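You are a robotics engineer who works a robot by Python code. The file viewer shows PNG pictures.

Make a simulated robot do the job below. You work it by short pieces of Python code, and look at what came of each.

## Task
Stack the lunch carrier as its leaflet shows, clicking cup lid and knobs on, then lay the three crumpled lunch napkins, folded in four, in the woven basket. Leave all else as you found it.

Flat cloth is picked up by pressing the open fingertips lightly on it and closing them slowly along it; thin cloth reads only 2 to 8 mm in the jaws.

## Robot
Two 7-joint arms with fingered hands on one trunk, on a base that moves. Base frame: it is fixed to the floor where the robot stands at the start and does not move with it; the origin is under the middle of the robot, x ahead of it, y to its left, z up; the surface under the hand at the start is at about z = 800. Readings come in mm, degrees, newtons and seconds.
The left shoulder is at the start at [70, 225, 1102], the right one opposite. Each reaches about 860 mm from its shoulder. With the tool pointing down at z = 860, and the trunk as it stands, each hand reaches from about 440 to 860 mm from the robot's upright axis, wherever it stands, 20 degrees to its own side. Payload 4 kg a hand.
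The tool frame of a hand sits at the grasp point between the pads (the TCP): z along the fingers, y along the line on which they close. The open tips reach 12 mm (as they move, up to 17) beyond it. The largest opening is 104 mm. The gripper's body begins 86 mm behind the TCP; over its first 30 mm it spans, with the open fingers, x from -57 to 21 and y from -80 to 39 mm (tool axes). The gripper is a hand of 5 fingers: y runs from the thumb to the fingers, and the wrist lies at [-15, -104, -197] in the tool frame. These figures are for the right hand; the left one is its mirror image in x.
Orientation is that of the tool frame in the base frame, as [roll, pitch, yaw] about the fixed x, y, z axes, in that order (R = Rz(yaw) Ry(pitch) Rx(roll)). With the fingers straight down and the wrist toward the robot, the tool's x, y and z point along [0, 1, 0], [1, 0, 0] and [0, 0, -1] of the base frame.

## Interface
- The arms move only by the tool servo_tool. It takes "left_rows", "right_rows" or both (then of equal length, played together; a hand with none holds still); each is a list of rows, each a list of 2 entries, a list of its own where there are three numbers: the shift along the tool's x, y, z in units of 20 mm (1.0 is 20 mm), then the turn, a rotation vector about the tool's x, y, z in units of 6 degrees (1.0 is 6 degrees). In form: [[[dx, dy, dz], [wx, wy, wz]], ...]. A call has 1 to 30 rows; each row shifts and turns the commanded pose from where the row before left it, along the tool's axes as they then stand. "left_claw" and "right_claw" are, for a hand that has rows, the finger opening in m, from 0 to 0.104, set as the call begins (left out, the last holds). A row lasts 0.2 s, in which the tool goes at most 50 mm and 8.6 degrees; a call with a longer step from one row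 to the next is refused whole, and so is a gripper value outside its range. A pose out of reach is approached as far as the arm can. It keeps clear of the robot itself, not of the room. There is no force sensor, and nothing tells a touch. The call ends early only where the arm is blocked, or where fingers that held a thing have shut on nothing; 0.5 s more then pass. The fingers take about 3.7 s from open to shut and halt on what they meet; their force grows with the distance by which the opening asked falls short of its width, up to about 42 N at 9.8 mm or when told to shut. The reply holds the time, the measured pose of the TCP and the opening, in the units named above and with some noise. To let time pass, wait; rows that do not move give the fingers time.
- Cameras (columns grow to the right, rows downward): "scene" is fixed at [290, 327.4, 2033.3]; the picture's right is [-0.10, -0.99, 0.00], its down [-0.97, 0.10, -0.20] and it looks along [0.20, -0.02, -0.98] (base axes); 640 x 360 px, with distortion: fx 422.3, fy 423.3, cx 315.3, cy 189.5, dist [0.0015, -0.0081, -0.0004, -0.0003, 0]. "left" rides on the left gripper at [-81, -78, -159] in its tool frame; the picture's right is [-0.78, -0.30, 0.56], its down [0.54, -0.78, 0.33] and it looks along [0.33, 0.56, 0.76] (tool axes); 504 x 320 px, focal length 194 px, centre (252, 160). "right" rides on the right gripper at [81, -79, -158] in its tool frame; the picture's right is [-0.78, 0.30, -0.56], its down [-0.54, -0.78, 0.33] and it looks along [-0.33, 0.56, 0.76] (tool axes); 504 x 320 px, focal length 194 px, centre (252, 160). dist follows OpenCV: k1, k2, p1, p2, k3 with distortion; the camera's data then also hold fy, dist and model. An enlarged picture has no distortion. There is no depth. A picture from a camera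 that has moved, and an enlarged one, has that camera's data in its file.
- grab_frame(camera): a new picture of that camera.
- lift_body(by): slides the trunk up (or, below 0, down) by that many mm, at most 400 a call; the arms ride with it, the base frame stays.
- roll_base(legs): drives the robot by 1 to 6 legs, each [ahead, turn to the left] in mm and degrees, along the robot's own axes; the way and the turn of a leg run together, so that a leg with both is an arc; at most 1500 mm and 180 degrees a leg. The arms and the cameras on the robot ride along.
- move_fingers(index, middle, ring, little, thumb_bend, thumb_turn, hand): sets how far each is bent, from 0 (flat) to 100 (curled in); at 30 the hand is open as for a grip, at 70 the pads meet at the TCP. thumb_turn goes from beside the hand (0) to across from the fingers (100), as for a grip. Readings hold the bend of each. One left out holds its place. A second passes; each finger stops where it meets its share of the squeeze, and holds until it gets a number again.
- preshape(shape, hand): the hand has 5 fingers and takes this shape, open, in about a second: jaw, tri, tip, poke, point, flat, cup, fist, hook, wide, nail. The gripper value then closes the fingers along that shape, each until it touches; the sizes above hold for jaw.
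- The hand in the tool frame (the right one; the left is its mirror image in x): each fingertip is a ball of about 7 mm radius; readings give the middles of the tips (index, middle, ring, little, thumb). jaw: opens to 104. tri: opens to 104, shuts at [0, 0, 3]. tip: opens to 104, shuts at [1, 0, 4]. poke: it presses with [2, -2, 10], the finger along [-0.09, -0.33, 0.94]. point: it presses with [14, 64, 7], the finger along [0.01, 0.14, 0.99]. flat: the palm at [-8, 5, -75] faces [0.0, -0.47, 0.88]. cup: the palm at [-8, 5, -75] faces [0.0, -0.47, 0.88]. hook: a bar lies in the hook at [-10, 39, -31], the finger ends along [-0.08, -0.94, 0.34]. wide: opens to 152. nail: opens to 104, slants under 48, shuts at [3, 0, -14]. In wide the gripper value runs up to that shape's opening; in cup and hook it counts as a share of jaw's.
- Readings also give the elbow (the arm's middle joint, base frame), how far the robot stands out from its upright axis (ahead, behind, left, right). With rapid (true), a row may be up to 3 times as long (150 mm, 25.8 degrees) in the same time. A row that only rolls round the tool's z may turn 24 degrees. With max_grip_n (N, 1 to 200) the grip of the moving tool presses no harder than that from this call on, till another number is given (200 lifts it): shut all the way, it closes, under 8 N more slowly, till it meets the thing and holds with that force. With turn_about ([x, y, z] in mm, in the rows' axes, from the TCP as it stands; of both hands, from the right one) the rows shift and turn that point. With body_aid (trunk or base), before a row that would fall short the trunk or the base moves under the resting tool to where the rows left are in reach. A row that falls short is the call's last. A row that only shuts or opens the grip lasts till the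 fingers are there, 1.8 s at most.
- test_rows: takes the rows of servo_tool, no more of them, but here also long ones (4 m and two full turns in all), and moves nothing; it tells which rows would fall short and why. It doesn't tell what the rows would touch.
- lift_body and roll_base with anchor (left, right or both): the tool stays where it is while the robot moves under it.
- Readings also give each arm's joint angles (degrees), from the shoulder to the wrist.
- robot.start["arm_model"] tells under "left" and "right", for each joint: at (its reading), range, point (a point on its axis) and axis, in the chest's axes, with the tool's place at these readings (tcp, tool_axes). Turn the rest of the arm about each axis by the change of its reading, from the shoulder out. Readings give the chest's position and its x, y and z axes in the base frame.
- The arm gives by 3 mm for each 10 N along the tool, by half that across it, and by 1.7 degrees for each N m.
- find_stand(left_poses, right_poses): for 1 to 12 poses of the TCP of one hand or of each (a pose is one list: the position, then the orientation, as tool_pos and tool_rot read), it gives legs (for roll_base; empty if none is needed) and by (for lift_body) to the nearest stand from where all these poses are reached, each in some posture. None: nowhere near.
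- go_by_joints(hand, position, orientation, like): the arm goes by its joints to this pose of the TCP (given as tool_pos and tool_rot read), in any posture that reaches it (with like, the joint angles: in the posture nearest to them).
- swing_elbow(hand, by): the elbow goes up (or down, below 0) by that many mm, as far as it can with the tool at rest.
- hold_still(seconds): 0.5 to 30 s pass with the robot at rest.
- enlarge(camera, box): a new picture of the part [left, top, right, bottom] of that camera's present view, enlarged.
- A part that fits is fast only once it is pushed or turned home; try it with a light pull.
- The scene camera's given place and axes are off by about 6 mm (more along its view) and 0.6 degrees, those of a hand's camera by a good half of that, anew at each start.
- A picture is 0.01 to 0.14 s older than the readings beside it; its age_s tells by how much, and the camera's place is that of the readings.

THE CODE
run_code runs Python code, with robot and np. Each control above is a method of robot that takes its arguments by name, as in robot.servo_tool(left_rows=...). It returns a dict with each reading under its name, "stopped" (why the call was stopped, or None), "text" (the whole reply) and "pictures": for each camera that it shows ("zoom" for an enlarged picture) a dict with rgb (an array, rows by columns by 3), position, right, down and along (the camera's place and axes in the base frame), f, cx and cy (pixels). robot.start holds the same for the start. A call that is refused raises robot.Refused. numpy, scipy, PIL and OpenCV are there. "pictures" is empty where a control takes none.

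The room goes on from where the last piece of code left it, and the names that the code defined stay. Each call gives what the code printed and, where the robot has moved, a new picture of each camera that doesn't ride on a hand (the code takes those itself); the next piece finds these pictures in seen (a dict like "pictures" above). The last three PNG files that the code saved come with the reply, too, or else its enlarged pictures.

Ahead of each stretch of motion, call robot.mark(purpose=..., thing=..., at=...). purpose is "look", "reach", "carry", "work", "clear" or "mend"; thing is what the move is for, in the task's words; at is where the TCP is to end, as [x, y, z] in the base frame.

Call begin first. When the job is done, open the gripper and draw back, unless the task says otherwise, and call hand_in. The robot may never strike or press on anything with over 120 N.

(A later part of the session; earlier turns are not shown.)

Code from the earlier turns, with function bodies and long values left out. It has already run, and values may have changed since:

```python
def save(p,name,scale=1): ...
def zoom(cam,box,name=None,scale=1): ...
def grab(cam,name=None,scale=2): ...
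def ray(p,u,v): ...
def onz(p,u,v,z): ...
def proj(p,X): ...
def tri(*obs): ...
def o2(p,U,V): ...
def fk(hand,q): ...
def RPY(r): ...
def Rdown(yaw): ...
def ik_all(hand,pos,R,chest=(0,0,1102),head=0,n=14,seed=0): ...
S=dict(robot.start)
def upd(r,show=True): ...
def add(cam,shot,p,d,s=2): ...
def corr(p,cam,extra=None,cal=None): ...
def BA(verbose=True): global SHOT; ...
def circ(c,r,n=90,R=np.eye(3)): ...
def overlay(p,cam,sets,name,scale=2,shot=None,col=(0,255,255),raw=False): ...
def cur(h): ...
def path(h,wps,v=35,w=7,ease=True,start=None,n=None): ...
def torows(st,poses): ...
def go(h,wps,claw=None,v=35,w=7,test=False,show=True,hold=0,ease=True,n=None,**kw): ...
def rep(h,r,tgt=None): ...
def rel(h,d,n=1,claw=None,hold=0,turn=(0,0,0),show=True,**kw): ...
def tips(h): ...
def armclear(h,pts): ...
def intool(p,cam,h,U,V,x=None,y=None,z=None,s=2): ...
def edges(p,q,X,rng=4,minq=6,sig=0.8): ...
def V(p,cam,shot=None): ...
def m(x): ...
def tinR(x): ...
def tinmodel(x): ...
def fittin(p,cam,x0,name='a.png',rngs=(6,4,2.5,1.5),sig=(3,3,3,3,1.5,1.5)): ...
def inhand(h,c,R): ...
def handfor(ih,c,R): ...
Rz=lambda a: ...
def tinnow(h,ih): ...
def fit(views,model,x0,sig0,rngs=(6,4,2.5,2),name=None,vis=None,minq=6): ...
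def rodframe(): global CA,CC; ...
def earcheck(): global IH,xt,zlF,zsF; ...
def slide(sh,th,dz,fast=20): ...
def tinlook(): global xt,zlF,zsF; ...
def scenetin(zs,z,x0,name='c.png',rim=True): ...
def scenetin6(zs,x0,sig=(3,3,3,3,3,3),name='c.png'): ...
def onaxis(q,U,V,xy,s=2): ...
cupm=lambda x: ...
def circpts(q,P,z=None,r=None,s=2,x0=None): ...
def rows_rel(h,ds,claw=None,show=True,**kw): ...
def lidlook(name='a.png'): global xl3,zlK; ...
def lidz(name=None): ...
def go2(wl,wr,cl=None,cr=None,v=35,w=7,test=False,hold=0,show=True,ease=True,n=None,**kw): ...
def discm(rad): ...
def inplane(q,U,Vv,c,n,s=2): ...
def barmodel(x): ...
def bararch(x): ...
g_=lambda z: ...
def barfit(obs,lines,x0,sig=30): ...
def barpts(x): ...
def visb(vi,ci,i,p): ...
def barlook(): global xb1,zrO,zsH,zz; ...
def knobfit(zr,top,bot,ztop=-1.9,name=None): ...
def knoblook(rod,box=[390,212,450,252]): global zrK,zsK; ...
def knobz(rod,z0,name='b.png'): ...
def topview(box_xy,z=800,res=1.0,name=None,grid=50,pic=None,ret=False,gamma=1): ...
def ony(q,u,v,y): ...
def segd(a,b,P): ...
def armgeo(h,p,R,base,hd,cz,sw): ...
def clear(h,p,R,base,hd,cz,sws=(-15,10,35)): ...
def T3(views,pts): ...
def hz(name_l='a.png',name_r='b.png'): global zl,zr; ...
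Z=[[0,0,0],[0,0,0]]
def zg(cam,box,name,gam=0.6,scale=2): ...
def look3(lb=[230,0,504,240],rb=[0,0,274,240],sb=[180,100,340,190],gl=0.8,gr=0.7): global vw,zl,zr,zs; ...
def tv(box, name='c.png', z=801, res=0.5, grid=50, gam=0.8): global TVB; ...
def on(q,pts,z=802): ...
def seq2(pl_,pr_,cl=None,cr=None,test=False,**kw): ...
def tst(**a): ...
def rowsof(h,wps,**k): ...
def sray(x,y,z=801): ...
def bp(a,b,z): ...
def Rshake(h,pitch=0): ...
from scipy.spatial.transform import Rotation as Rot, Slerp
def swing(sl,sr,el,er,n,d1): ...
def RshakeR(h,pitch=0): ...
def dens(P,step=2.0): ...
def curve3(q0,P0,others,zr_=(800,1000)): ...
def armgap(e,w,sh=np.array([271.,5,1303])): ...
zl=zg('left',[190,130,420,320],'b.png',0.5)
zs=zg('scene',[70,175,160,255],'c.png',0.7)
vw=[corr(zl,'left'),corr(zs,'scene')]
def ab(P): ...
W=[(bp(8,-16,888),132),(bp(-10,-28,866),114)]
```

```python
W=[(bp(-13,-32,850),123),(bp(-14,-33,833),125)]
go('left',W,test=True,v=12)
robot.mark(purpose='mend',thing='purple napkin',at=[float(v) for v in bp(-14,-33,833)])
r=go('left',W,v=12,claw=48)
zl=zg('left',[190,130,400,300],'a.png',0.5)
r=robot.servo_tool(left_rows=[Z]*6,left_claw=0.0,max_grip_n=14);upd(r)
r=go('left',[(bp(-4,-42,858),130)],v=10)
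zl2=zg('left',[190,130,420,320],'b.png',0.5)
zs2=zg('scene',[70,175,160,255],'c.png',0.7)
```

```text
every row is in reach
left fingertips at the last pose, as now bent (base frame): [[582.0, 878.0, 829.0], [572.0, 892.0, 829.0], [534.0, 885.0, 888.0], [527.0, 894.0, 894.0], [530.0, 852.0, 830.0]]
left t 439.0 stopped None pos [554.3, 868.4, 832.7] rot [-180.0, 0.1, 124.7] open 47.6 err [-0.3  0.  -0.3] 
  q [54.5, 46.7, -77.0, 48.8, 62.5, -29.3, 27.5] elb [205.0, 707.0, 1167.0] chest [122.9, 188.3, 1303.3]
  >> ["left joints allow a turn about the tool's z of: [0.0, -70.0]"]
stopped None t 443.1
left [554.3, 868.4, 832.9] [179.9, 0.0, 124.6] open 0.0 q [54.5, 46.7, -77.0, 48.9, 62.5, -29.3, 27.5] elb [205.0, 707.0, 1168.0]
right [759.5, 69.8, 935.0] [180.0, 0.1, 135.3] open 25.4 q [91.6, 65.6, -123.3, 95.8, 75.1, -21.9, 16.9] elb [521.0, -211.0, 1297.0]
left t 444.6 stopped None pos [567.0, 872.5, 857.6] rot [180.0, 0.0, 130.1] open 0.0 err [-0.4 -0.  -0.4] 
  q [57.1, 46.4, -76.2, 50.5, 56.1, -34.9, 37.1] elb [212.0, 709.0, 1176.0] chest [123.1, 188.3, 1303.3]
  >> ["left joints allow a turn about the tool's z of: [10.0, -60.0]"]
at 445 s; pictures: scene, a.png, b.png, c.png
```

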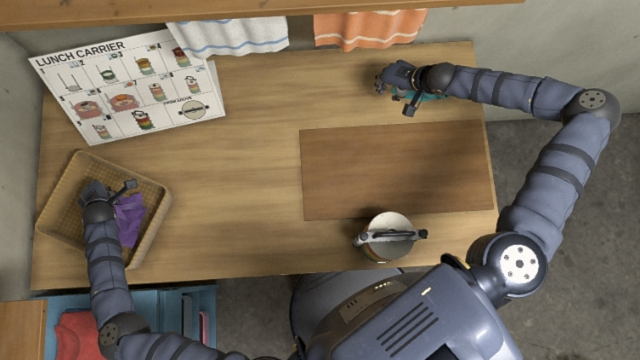

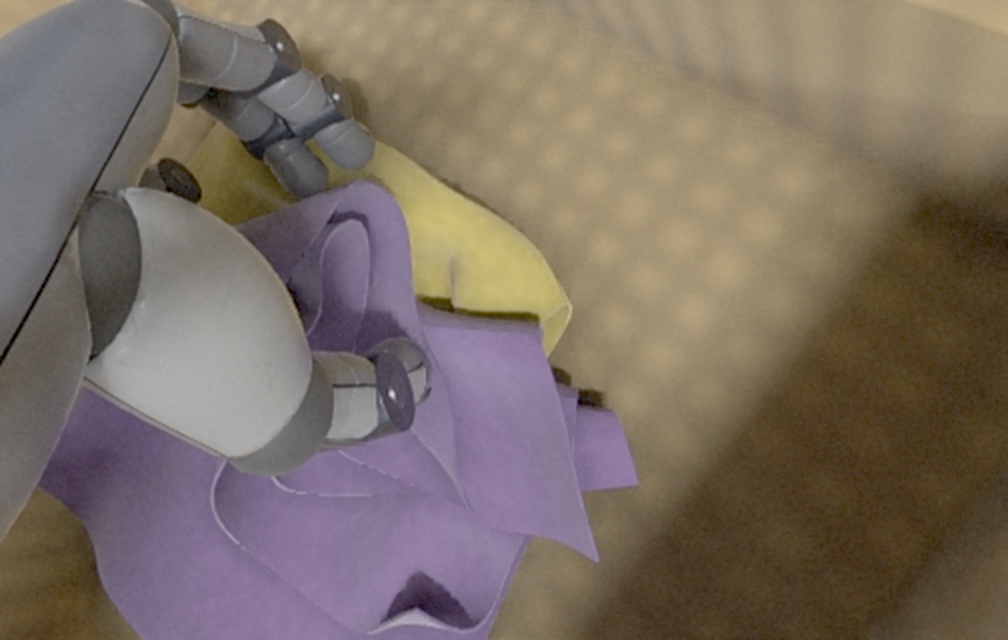

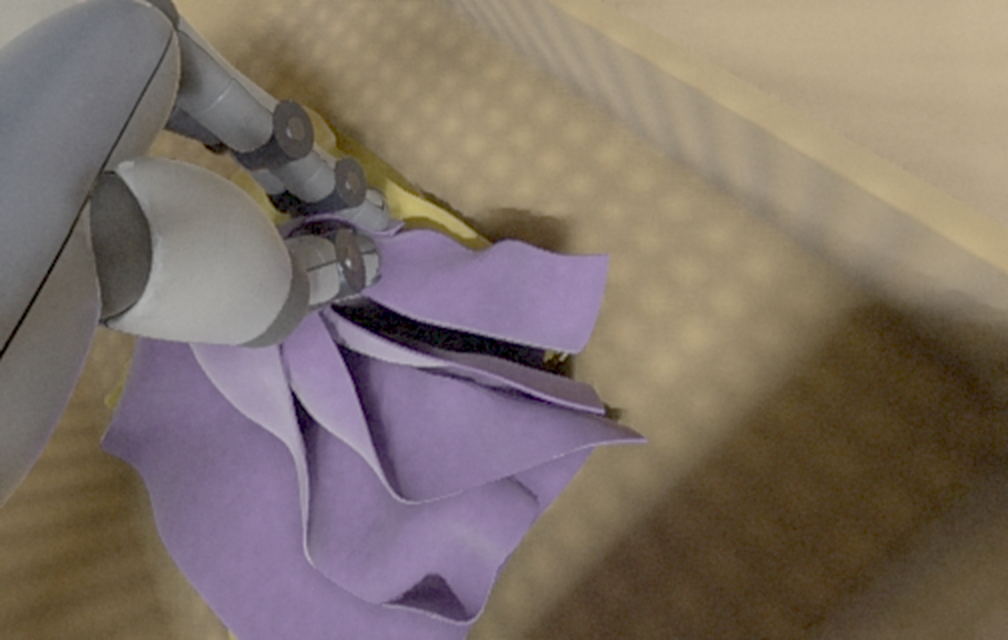

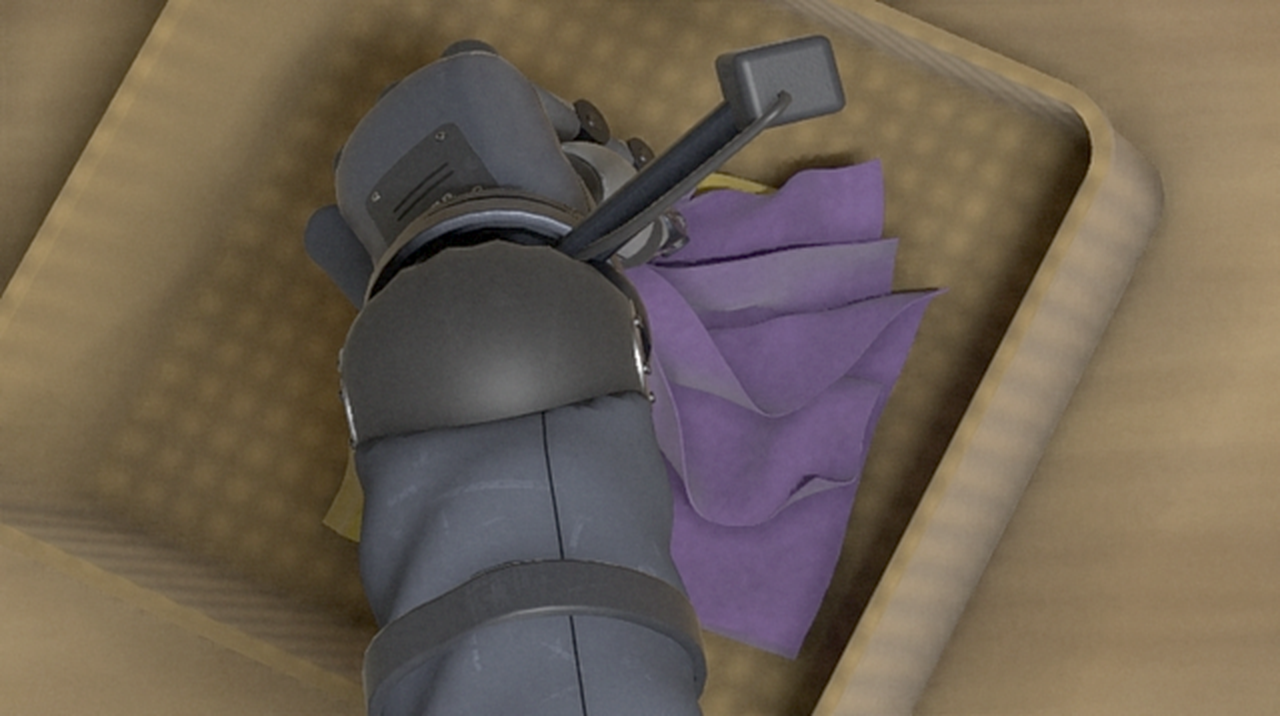

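```python
W=[(bp(10,-58,882),140),(bp(26,-74,880),150)]
go('left',W,test=True,v=12)
robot.mark(purpose='mend',thing='purple napkin',at=[float(v) for v in bp(26,-74,880)])
r=go('left',W,v=12)
pl=grab('left','a.png')
zl2=zg('left',[170,150,400,320],'b.png',0.5)
zs2=zg('scene',[70,175,160,255],'c.png',0.7)
```

```text
every row is in reach
left fingertips at the last pose, as now bent (base frame): [[618.0, 878.0, 877.0], [605.0, 888.0, 874.0], [587.0, 892.0, 945.0], [576.0, 896.0, 951.0], [606.0, 874.0, 876.0]]
left t 446.8 stopped None pos [610.6, 882.5, 880.2] rot [-179.9, -0.1, 150.2] open 0.0 err [ 0.5 -0.   0.2] 
  q [63.1, 33.9, -74.7, 35.0, 45.7, -46.1, 55.7] elb [281.0, 674.0, 1179.0] chest [122.7, 188.4, 1303.3]
  >> ["left joints allow a turn about the tool's z of: [20.0, -20.0]"]
at 447 s; pictures: scene, a.png, b.png, c.png
```

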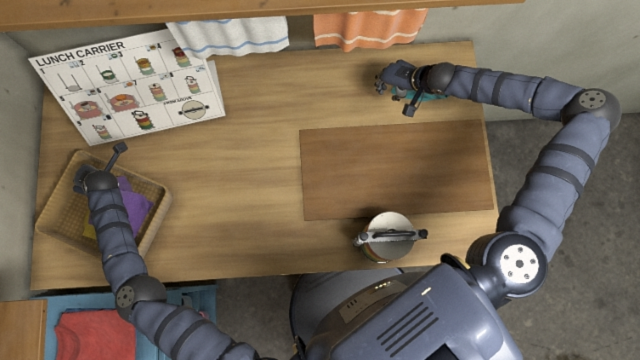

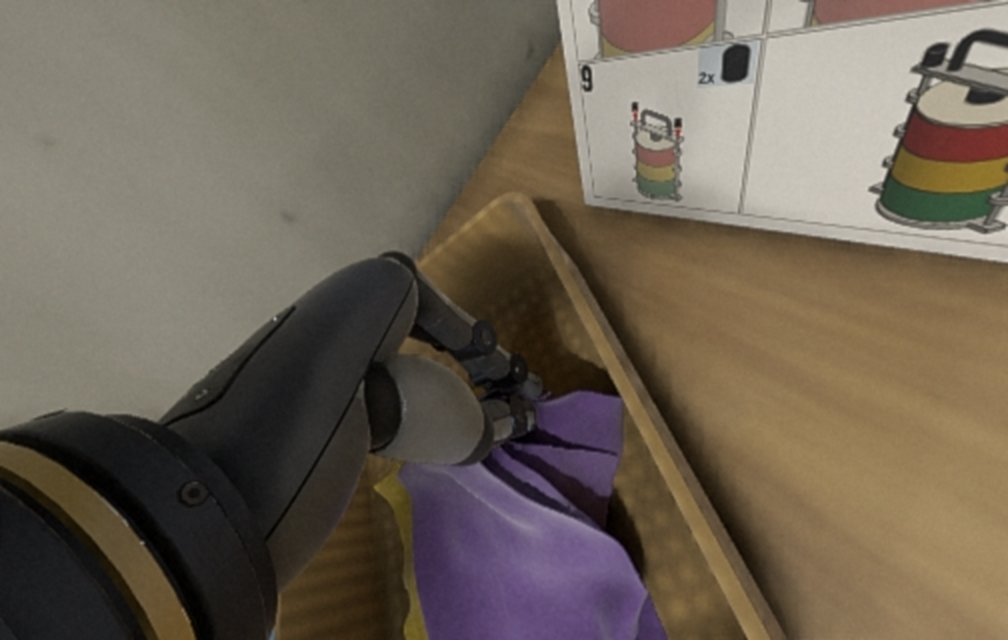

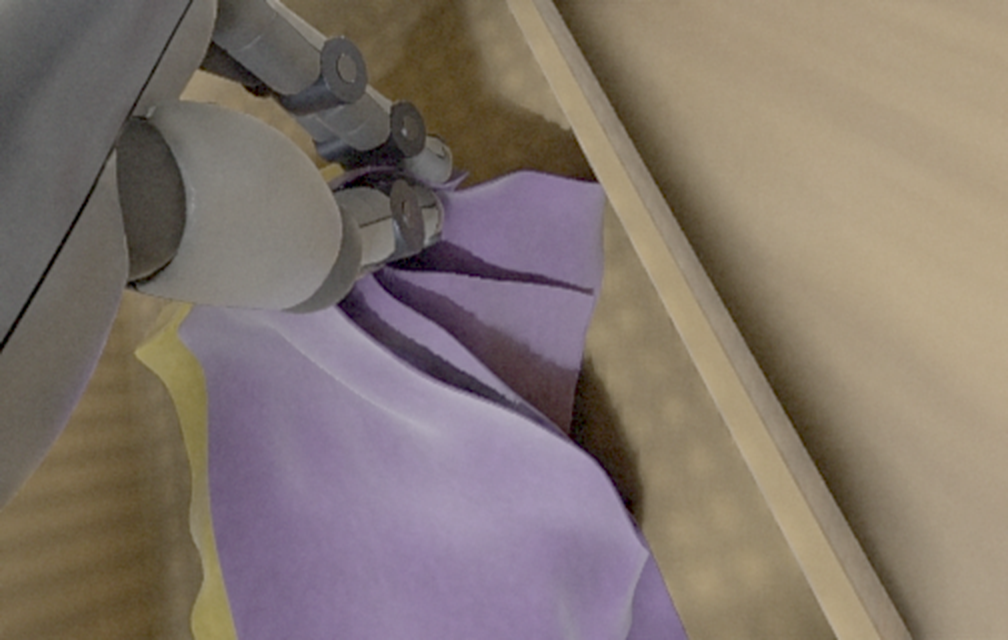

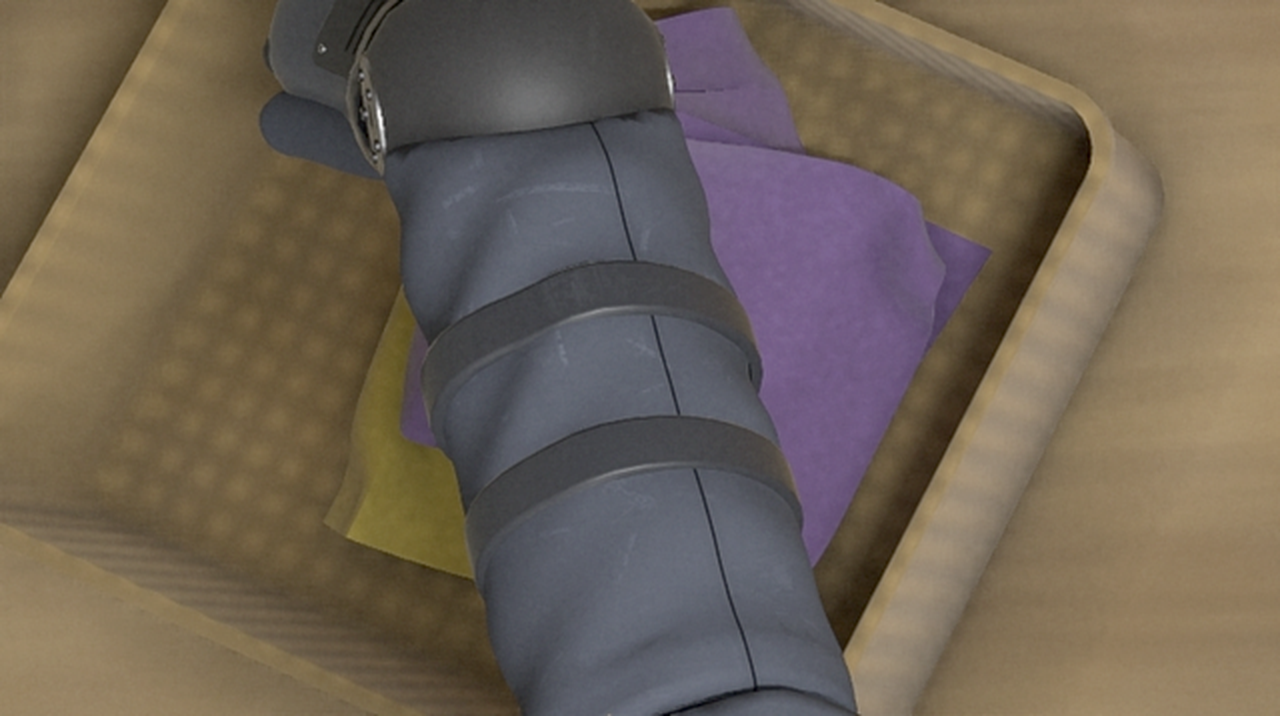

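```python
vw=[corr(zl2,'left'),corr(zs2,'scene')]
for nm,a,b in [('A',(603,184),(732,8)),('B',(592,292),(705,92)),('B2',(592,292),(775,80)),('top c',(648,548),(945,268)),('foldcorner',(178,338),(402,437)),('ycorner',(135,352),(325,522))]:
    X,e=T3(vw,[a,b]); print(nm,X,ab(X),np.round(e,1))
for nm,p,z in [('c2',(990,250),812),('near',(815,570),815),('hem3',(802,150),812),('A',(732,8),815)]:
    print(nm,ab(np.r_[on(vw[1],[p],z)[0],z]))
for nm,p,z in [('A',(603,184),815),('B',(592,292),815),('hem3',(572,440),812),('k',(525,172),830)]:
    print(nm,ab(np.r_[on(vw[0],[p],z)[0],z]))
zl3=zg('left',[250,175,340,275],'b.png',0.4)
zs3=zg('scene',[105,165,160,225],'c.png',0.6)
```

```text
A [637.9 855.5 815.9] [  16.5 -111.6  815.9] [0.9 0.9]
B [608.5 847.2 831.2] [ -5.4 -90.3 831.2] [9.6 9.6]
B2 [610.5 839.7 821.3] [-10.9 -95.8 821.3] [0.9 0.9]
top c [551.9 801.8 776.1] [-73.  -64.  776.1] [0.9 0.9]
foldcorner [503.6 952.2 836.2] [ 33.1  53.1 836.2] [0.3 0.3]
ycorner [479.3 977.4 829.1] [ 42.8  86.7 829.1] [3. 3.]
c2 [-98.5 -74.5 812. ]
near [-97.3  39.8 815. ]
hem3 [-26.5 -79.4 812. ]
A [  16.2 -112.2  815. ]
A [  17.5 -110.8  815. ]
B [ -9.2 -93.3 815. ]
hem3 [-42.  -68.9 812. ]
k [ 27.2 -94.2 830. ]
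at 447 s; pictures: b.png, c.png
```

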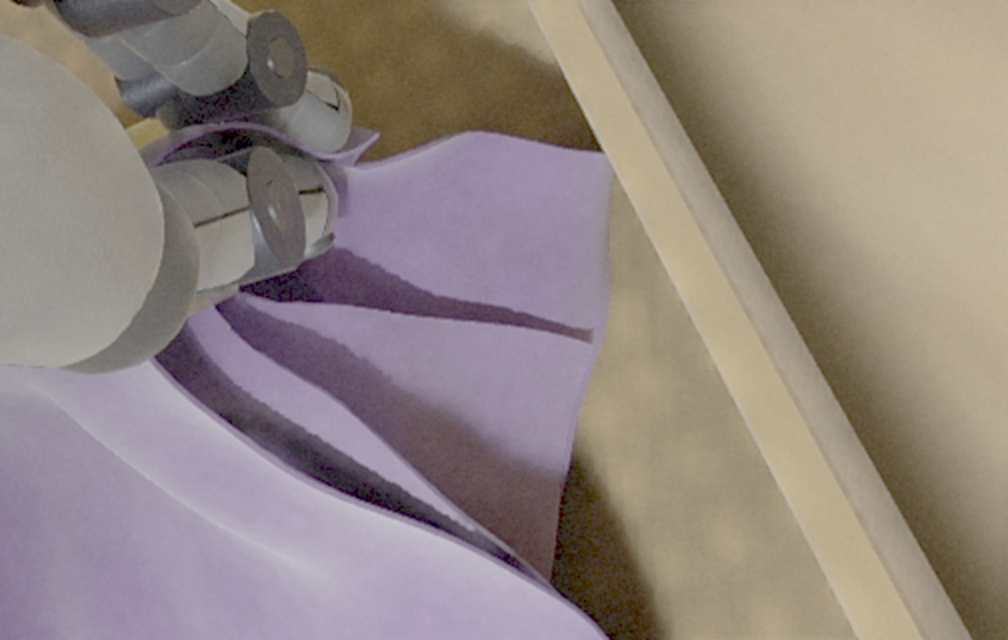

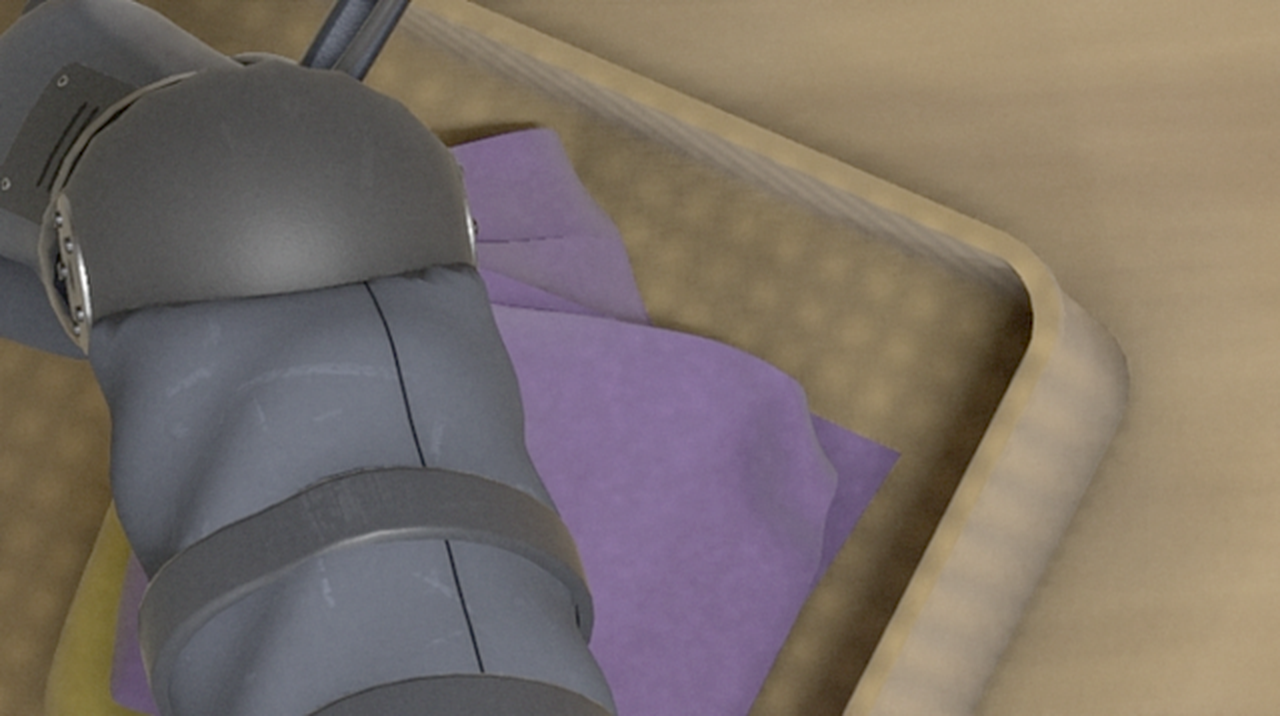

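```python
def Rt(yaw,t): return Rdown(yaw)@Rot.from_euler('x',-t,degrees=True).as_matrix()
W=[(bp(33,-78,858),Rt(150,7)),(bp(38,-79,838),Rt(150,13))]
go('left',W,test=True,v=12)
robot.mark(purpose='mend',thing='purple napkin',at=[float(v) for v in bp(38,-79,838)])
r=go('left',W,v=12)
r=robot.servo_tool(left_rows=[Z]*3,left_claw=0.030);upd(r,False)
robot.mark(purpose='clear',thing='purple napkin',at=[float(v) for v in bp(35,-30,890)])
r=go('left',[(bp(41,-78,865),Rt(150,10)),(bp(35,-30,892),Rt(150,3))],v=18)
pl=grab('left','a.png')
zl2=zg('left',[190,130,420,320],'b.png',0.5)
zs2=zg('scene',[70,165,160,255],'c.png',0.7)
```

```text
every row is in reach
left fingertips at the last pose, as now bent (base frame): [[628.0, 887.0, 835.0], [616.0, 897.0, 833.0], [589.0, 887.0, 900.0], [577.0, 890.0, 906.0], [616.0, 883.0, 832.0]]
left t 448.5 stopped None pos [619.8, 890.2, 837.5] rot [167.2, -0.3, 149.8] open 0.0 err [-0.6 -0.2 -0.5] 
  q [57.7, 30.0, -78.8, 31.1, 23.0, -34.9, 78.8] elb [284.0, 654.1, 1149.0] chest [122.9, 188.3, 1303.3]
  >> ["left joints allow a turn about the tool's z of: [20.0, -20.0]"]
left t 451.7 stopped None pos [576.5, 912.7, 892.3] rot [176.8, 0.2, 150.3] open 30.8 err [0.  0.4 0.3] 
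  q [61.8, 43.0, -76.8, 45.5, 43.3, -44.6, 60.9] elb [237.0, 703.0, 1187.0] chest [122.9, 188.3, 1303.0]
  >> ["left joints allow a turn about the tool's z of: [20.0, -40.0]"]
at 452 s; pictures: scene, a.png, b.png, c.png
```

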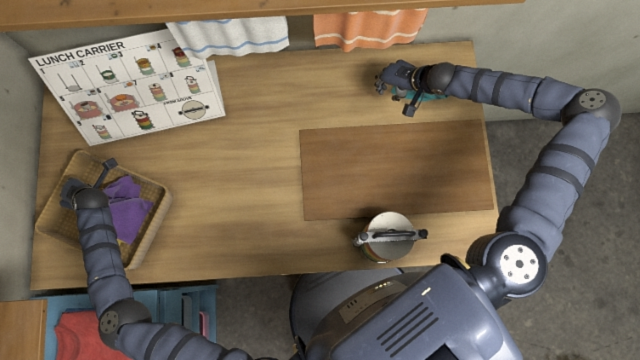

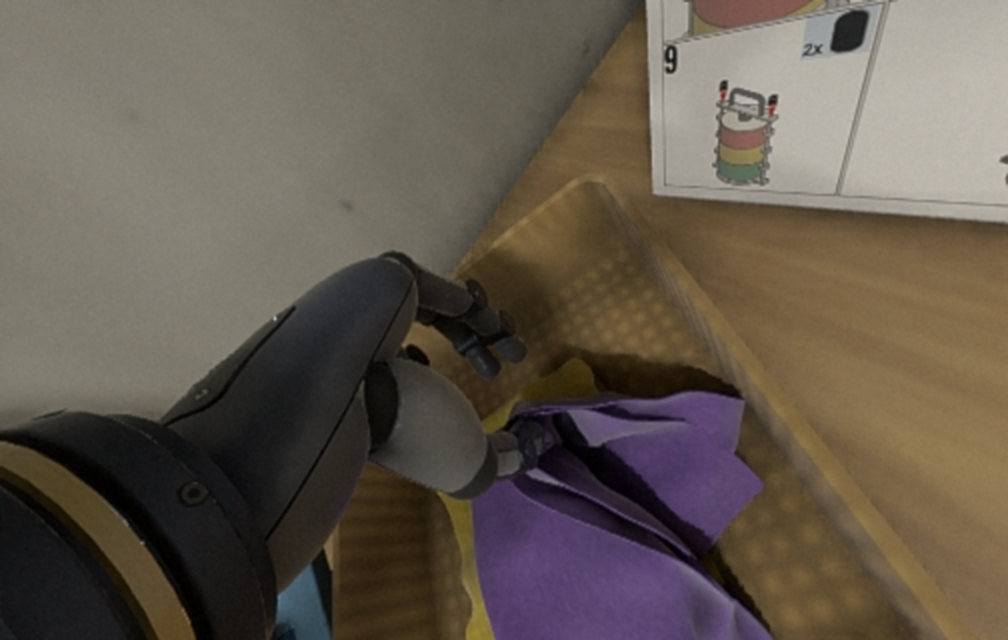

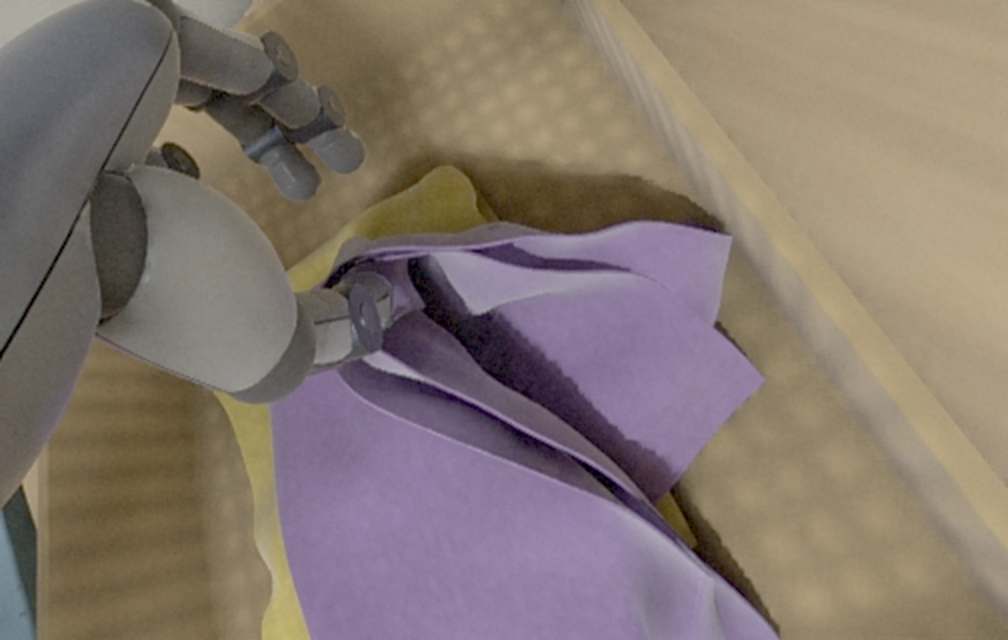

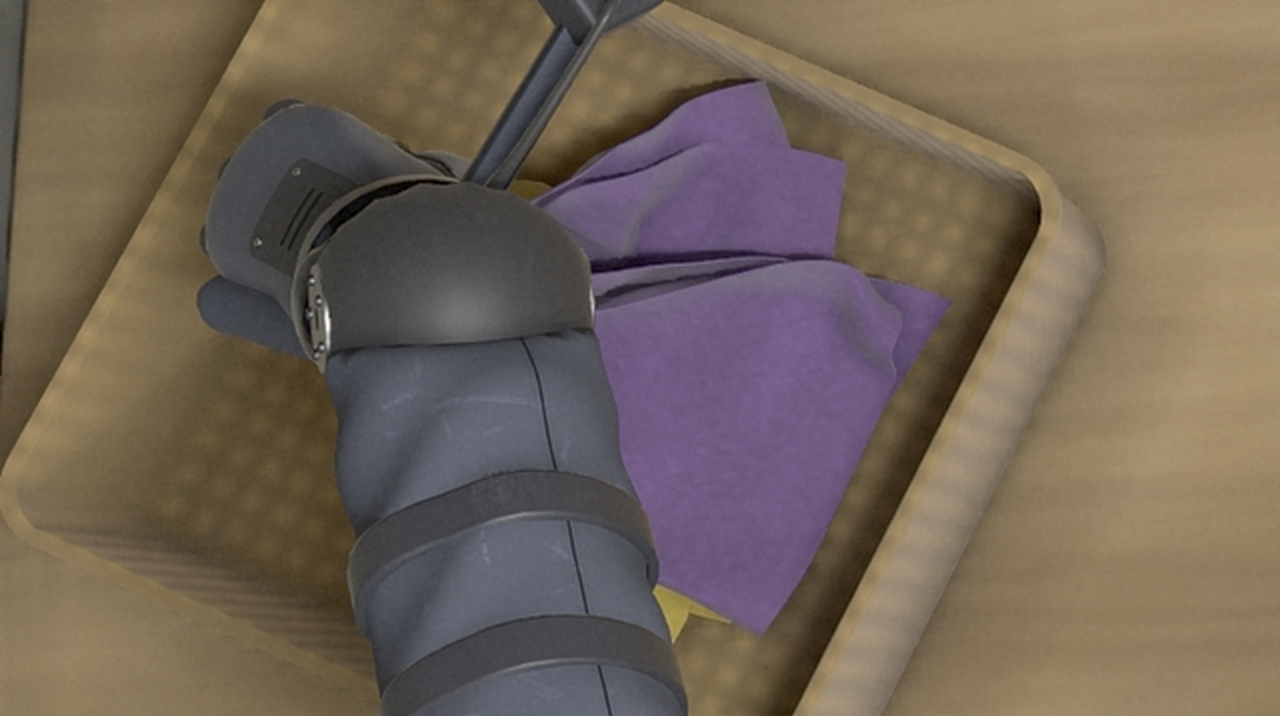

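```python
zl3=zg('left',[230,180,320,260],'a.png',0.4)
print(tips('left'))
vw=[corr(zl2,'left'),corr(zs2,'scene')]
for nm,a,b in [('A',(732,237),(765,82)),('B',(763,380),(845,162)),('x',(715,322),(790,148)),('bump',(478,312),(640,215))]:
    X,e=T3(vw,[a,b]); print(nm,X,ab(X),np.round(e,1))
for nm,p,z in [('c2',(950,300),812),('near',(762,632),815)]:
    print(nm,ab(np.r_[on(vw[1],[p],z)[0],z]))
```

```text
[[595.3 927.7 889.9]
 [580.1 937.6 889.4]
 [549.3 916.6 947.5]
 [538.1 921.4 952.6]
 [564.5 892.8 887.9]]
A [640.  841.9 808.1] [   5.8 -120.2  808.1] [0.2 0.2]
B [608.  816.6 800. ] [ -32.1 -105.2  800. ] [0.5 0.5]
x [614.4 833.8 806.5] [ -14.  -102.1  806.5] [0.1 0.1]
bump [580.  867.6 866. ] [ -2.  -55.4 866. ] [4.6 4.6]
c2 [-97.8 -75.  812. ]
near [-94.1  59.  815. ]
at 452 s; pictures: a.png
```

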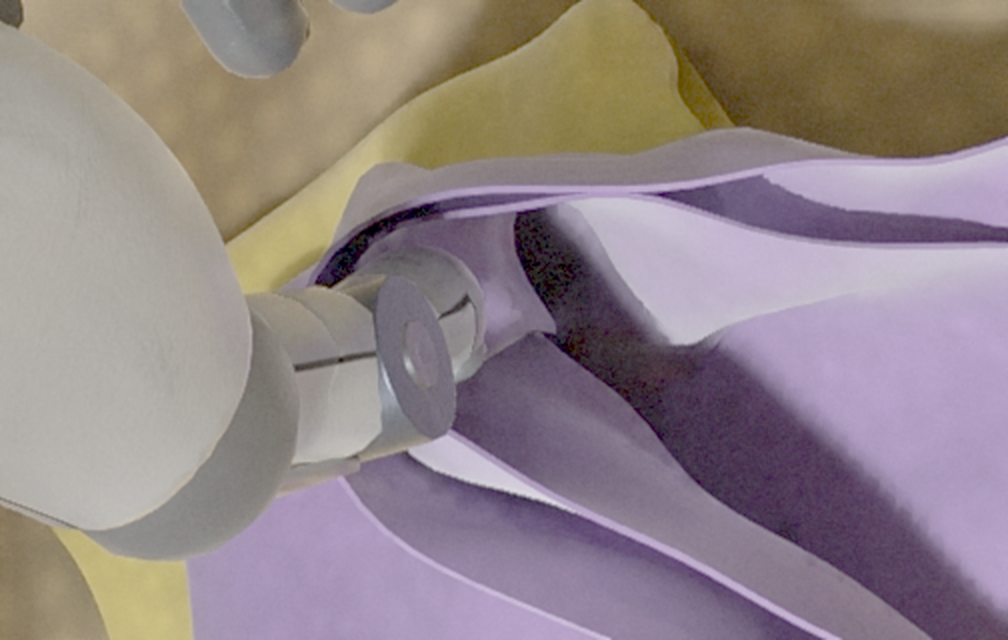

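```python
q=corr(zl3,'left');p0,R0=cur('left')
def ray_tool(q,u,v):
    d=np.array(q['along'])+np.array(q['right'])*(u/2-q['cx'])/q['f']+np.array(q['down'])*(v/2-q['cy'])/q['f']
    return R0.T@(np.array(q['position'])-p0),R0.T@d
for nm,(u,v) in [('e4a',(320,270)),('e4b',(420,200)),('e3',(445,213)),('e4c',(600,188)),('thumbtip',(440,305)),('e2',(450,432)),('e1',(345,482))]:
    o,d=ray_tool(q,u,v)
    print(nm,[np.round(o+d*(z-o[2])/d[2]).tolist() for z in(-10,0,10,20,30)])
print(S['left_fingertips'])
```

```text
e4a [[2.0, -19.0, -10.0], [8.0, -15.0, 0.0], [14.0, -11.0, 10.0], [19.0, -7.0, 20.0], [25.0, -3.0, 30.0]]
e4b [[-12.0, -18.0, -10.0], [-8.0, -14.0, 0.0], [-3.0, -10.0, 10.0], [2.0, -6.0, 20.0], [6.0, -2.0, 30.0]]
e3 [[-15.0, -20.0, -10.0], [-10.0, -16.0, 0.0], [-6.0, -13.0, 10.0], [-1.0, -9.0, 20.0], [3.0, -5.0, 30.0]]
e4c [[-32.0, -26.0, -10.0], [-29.0, -22.0, 0.0], [-25.0, -19.0, 10.0], [-22.0, -16.0, 20.0], [-19.0, -12.0, 30.0]]
thumbtip [[-10.0, -29.0, -10.0], [-6.0, -26.0, 0.0], [-1.0, -22.0, 10.0], [4.0, -19.0, 20.0], [9.0, -16.0, 30.0]]
e2 [[-7.0, -41.0, -10.0], [-2.0, -38.0, 0.0], [3.0, -36.0, 10.0], [8.0, -34.0, 20.0], [14.0, -31.0, 30.0]]
e1 [[7.0, -41.0, -10.0], [13.0, -38.0, 0.0], [19.0, -36.0, 10.0], [25.0, -33.0, 20.0], [31.0, -31.0, 30.0]]
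[[-8.9, 22.2, 3.7], [9.2, 23.2, 4.2], [25.3, -7.0, -55.8], [37.4, -8.1, -61.0], [0.6, -23.5, 3.1]]
at 452 s; pictures: none, as the robot has not moved
```

```python
robot.mark(purpose='mend',thing='purple napkin',at=[float(v) for v in bp(35,-30,879)])
r=go('left',[(bp(35,-30,879),Rt(150,3))],v=8)
zl3=zg('left',[230,180,320,260],'a.png',0.4)
zl2=zg('left',[190,130,420,320],'b.png',0.5)
```

```text
left t 452.9 stopped None pos [576.8, 911.9, 878.2] rot [176.9, 0.2, 149.8] open 30.8 err [ 0.3 -0.4 -0.8] 
  q [60.7, 41.5, -76.6, 42.8, 43.5, -42.4, 60.0] elb [242.0, 697.0, 1180.0] chest [122.9, 188.3, 1303.0]
  >> ["left joints allow a turn about the tool's z of: [20.0, -30.0]"]
at 453 s; pictures: scene, a.png, b.png
```

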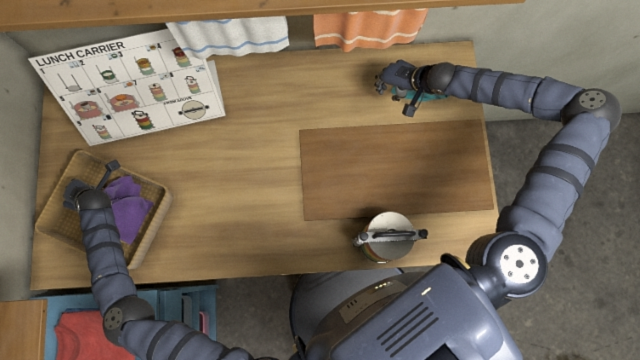

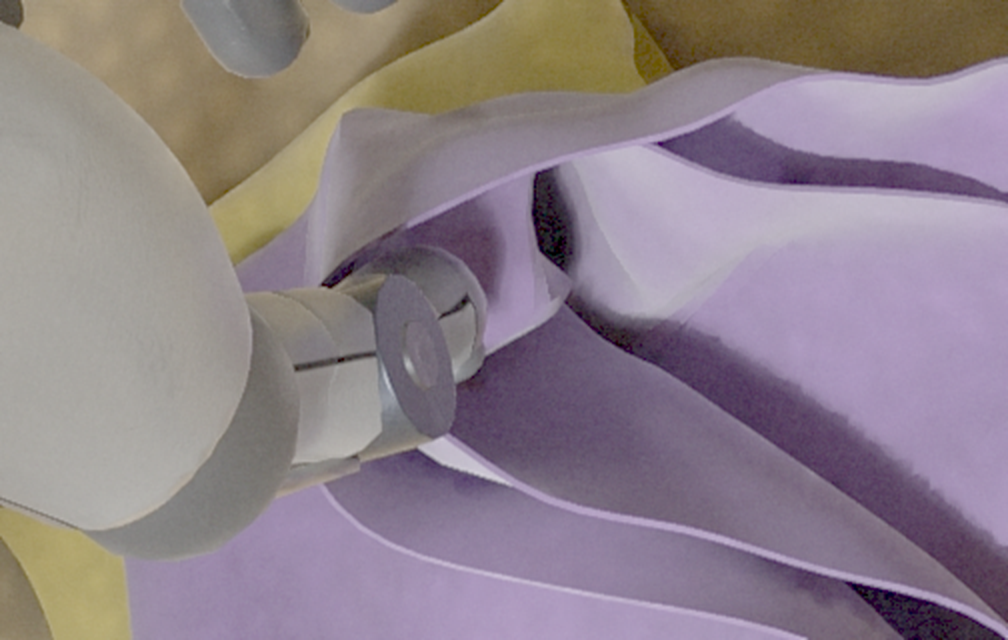

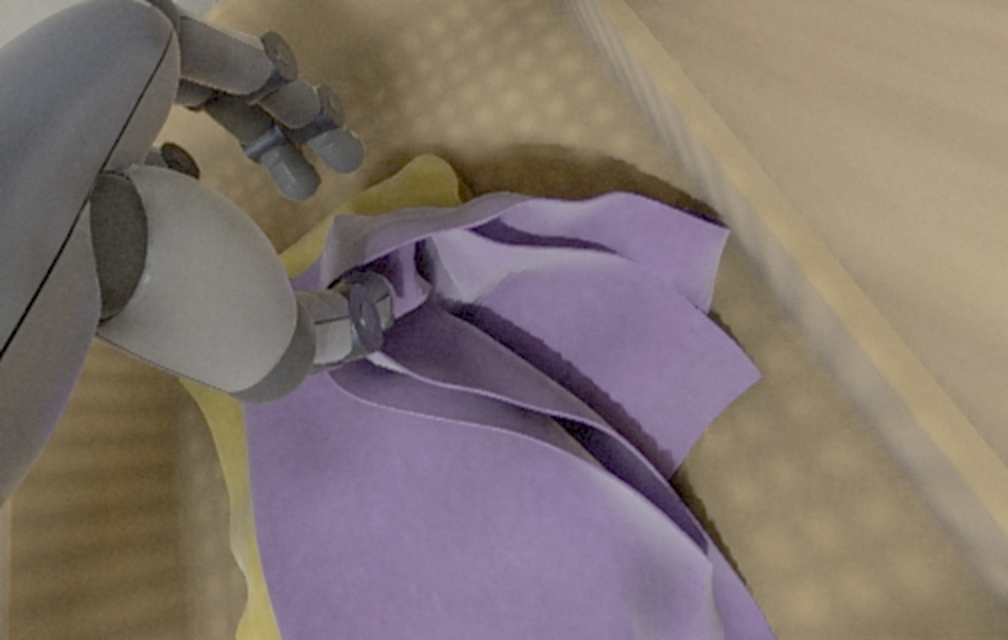

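```python
r=robot.servo_tool(left_rows=[Z]*4,left_claw=0.0,max_grip_n=14);upd(r,False)
zl3=zg('left',[230,160,320,240],'a.png',0.4)
W=[(bp(15,-25,915),146),(bp(-15,-12,955),142)]
go('left',W,test=True,v=16)
robot.mark(purpose='mend',thing='purple napkin',at=[float(v) for v in bp(-15,-12,955)])
r=go('left',W,v=16)
zl2=zg('left',[190,130,420,320],'b.png',0.5)
zs2=zg('scene',[60,165,160,255],'c.png',0.7)
```

```text
every row is in reach
left fingertips at the last pose, as now bent (base frame): [[544.0, 872.0, 952.0], [530.0, 885.0, 950.0], [513.0, 889.0, 1020.0], [503.0, 895.0, 1025.0], [530.0, 872.0, 952.0]]
left t 457.8 stopped None pos [536.2, 877.9, 955.1] rot [-179.9, 0.0, 142.1] open 0.0 err [ 0.3 -0.1  0.1] 
  q [63.9, 58.2, -76.6, 71.4, 48.9, -52.8, 56.8] elb [165.0, 738.0, 1225.0] chest [122.8, 188.4, 1304.0]
  >> ["left joints allow a turn about the tool's z of: [80.0, -80.0]"]
at 458 s; pictures: scene, a.png, b.png, c.png
```

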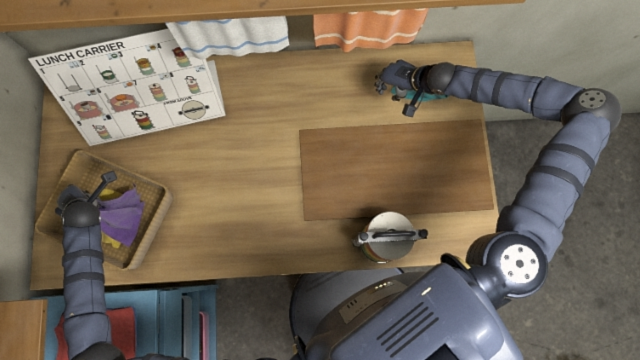

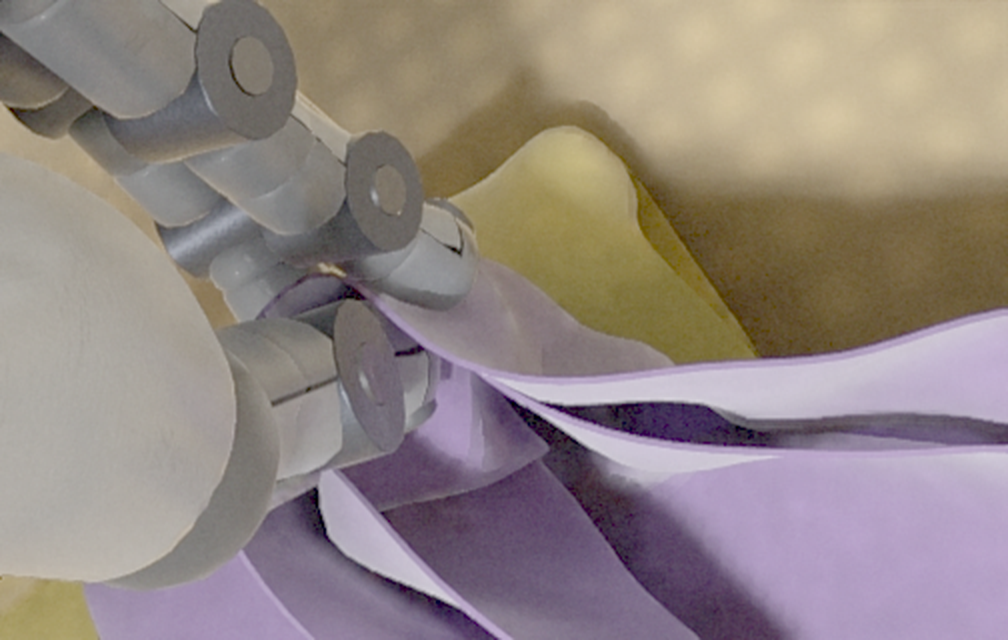

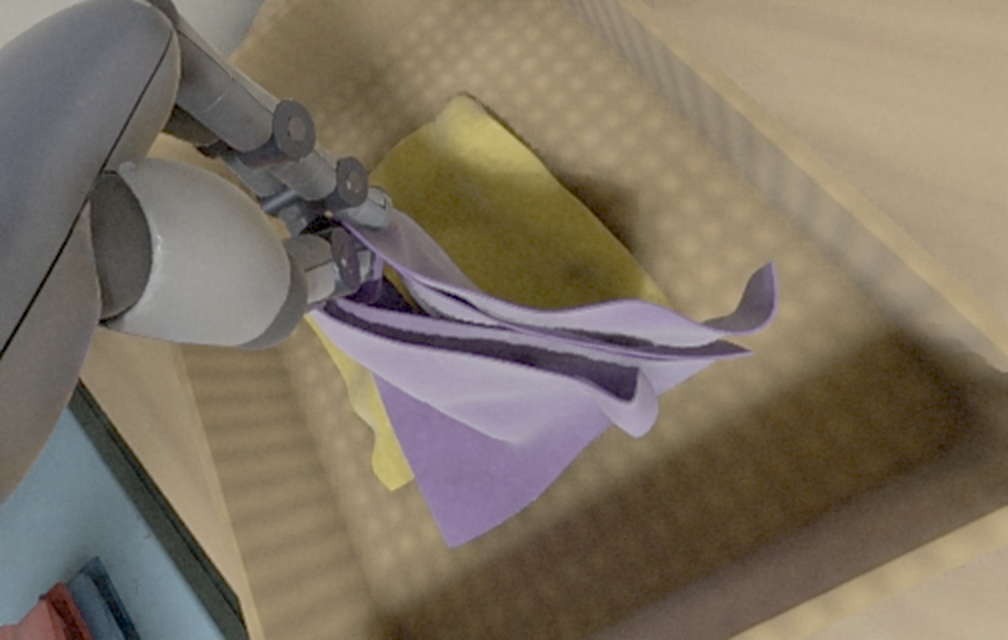

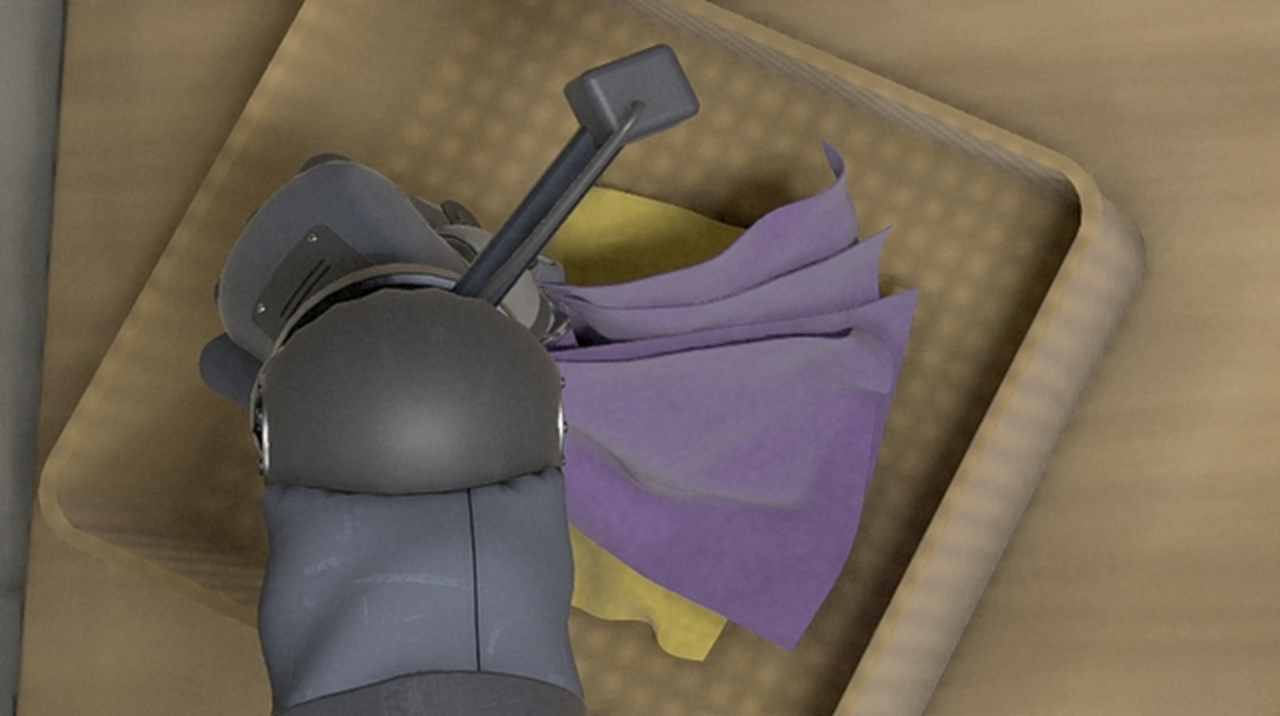

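```python
vw=[corr(zl2,'left'),corr(zs2,'scene')]
for nm,a,b in [('K4',(772,263),(825,140)),('K3',(750,352),(890,228)),('K2',(750,352),(917,290)),('K2b',(640,368),(917,290)),('K1',(632,400),(852,330)),('K1b',(640,435),(890,392)),('F',(450,546),(792,650)),('dent',(517,443),(800,505)),('ynear',(392,488),(703,660))]:
    X,e=T3(vw,[a,b]); print(nm,X,ab(X),np.round(e,1))
pr=grab('right','a.png')
zl3=zg('left',[290,180,400,270],'b.png',0.5)
```

```text
K4 [575.9 777.1 950.8] [-82.4 -97.1 950.8] [2.8 2.8]
K3 [557.4 777.5 898.9] [-91.3 -80.9 898.9] [2.2 2.2]
K2 [551.8 784.1 849.3] [-88.4 -72.7 849.3] [5.1 5.1]
K2b [541.7 799.1 843.8] [-80.4 -56.5 843.8] [12.1 12.1]
K1 [528.2 800.2 878.4] [-86.2 -44.2 878.4] [2.1 2.1]
K1b [513.5 801.2 840.2] [-92.7 -31.  840.2] [0. 0.]
F [428.8 850.3 813.1] [-92.5  66.9 813.1] [0.7 0.7]
dent [480.6 843.2 816.8] [-72.8  18.5 816.8] [0.7 0.7]
ynear [429.4 884.5 808.7] [-62.6  83.5 808.7] [1. 1.]
at 459 s; pictures: a.png, b.png
```

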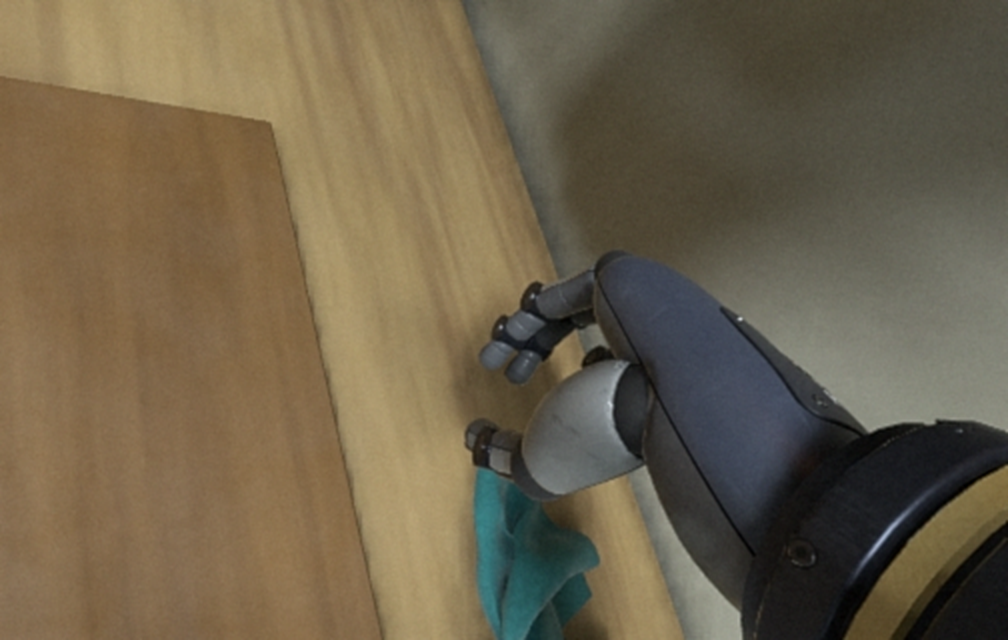

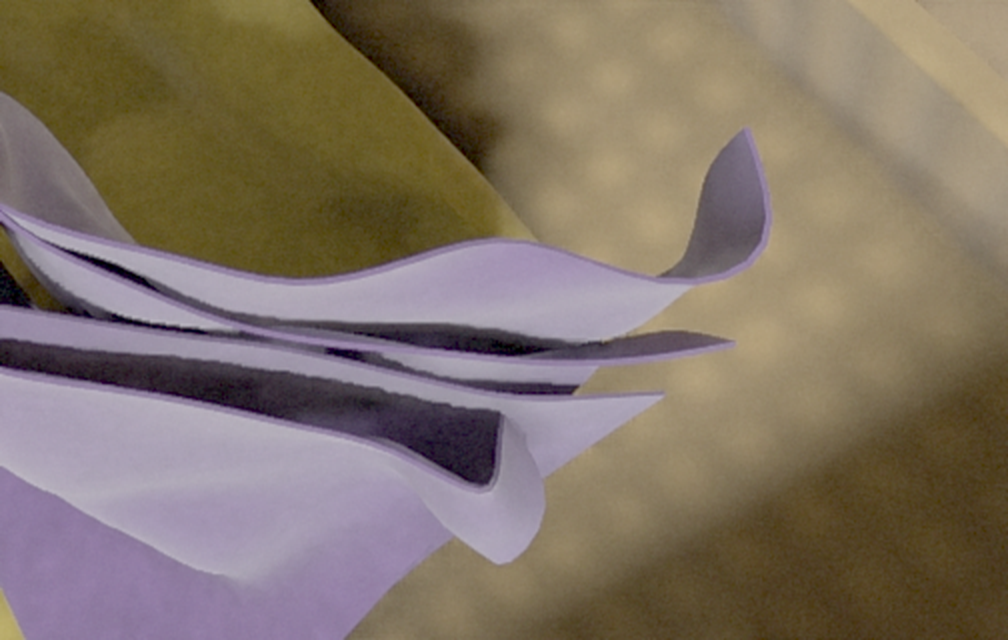

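```python
W=[(bp(-50,-15,1000),140),(bp(-80,-20,1035),138)]
go('left',W,test=True,v=16)
robot.mark(purpose='mend',thing='purple napkin',at=[float(v) for v in bp(-80,-20,1035)])
r=go('left',W,v=16,hold=3)
pl=grab('left','a.png')
zl2=zg('left',[190,130,420,320],'b.png',0.5)
zs2=zg('scene',[70,165,180,265],'c.png',0.7)
```

```text
every row is in reach
left fingertips at the last pose, as now bent (base frame): [[518.0, 811.0, 1032.0], [505.0, 825.0, 1030.0], [489.0, 831.0, 1101.0], [479.0, 838.0, 1106.0], [504.0, 812.0, 1032.0]]
left t 461.1 stopped None pos [510.4, 817.5, 1034.6] rot [-179.9, 0.0, 138.1] open 0.0 err [ 0.1 -0.2 -0.4] 
  q [67.4, 67.6, -73.2, 93.9, 50.0, -65.1, 59.7] elb [120.0, 750.0, 1254.0] chest [122.9, 188.3, 1304.0]
  >> ["left joints allow a turn about the tool's z of: [120.0, -130.0]"]
at 462 s; pictures: scene, a.png, b.png, c.png
```

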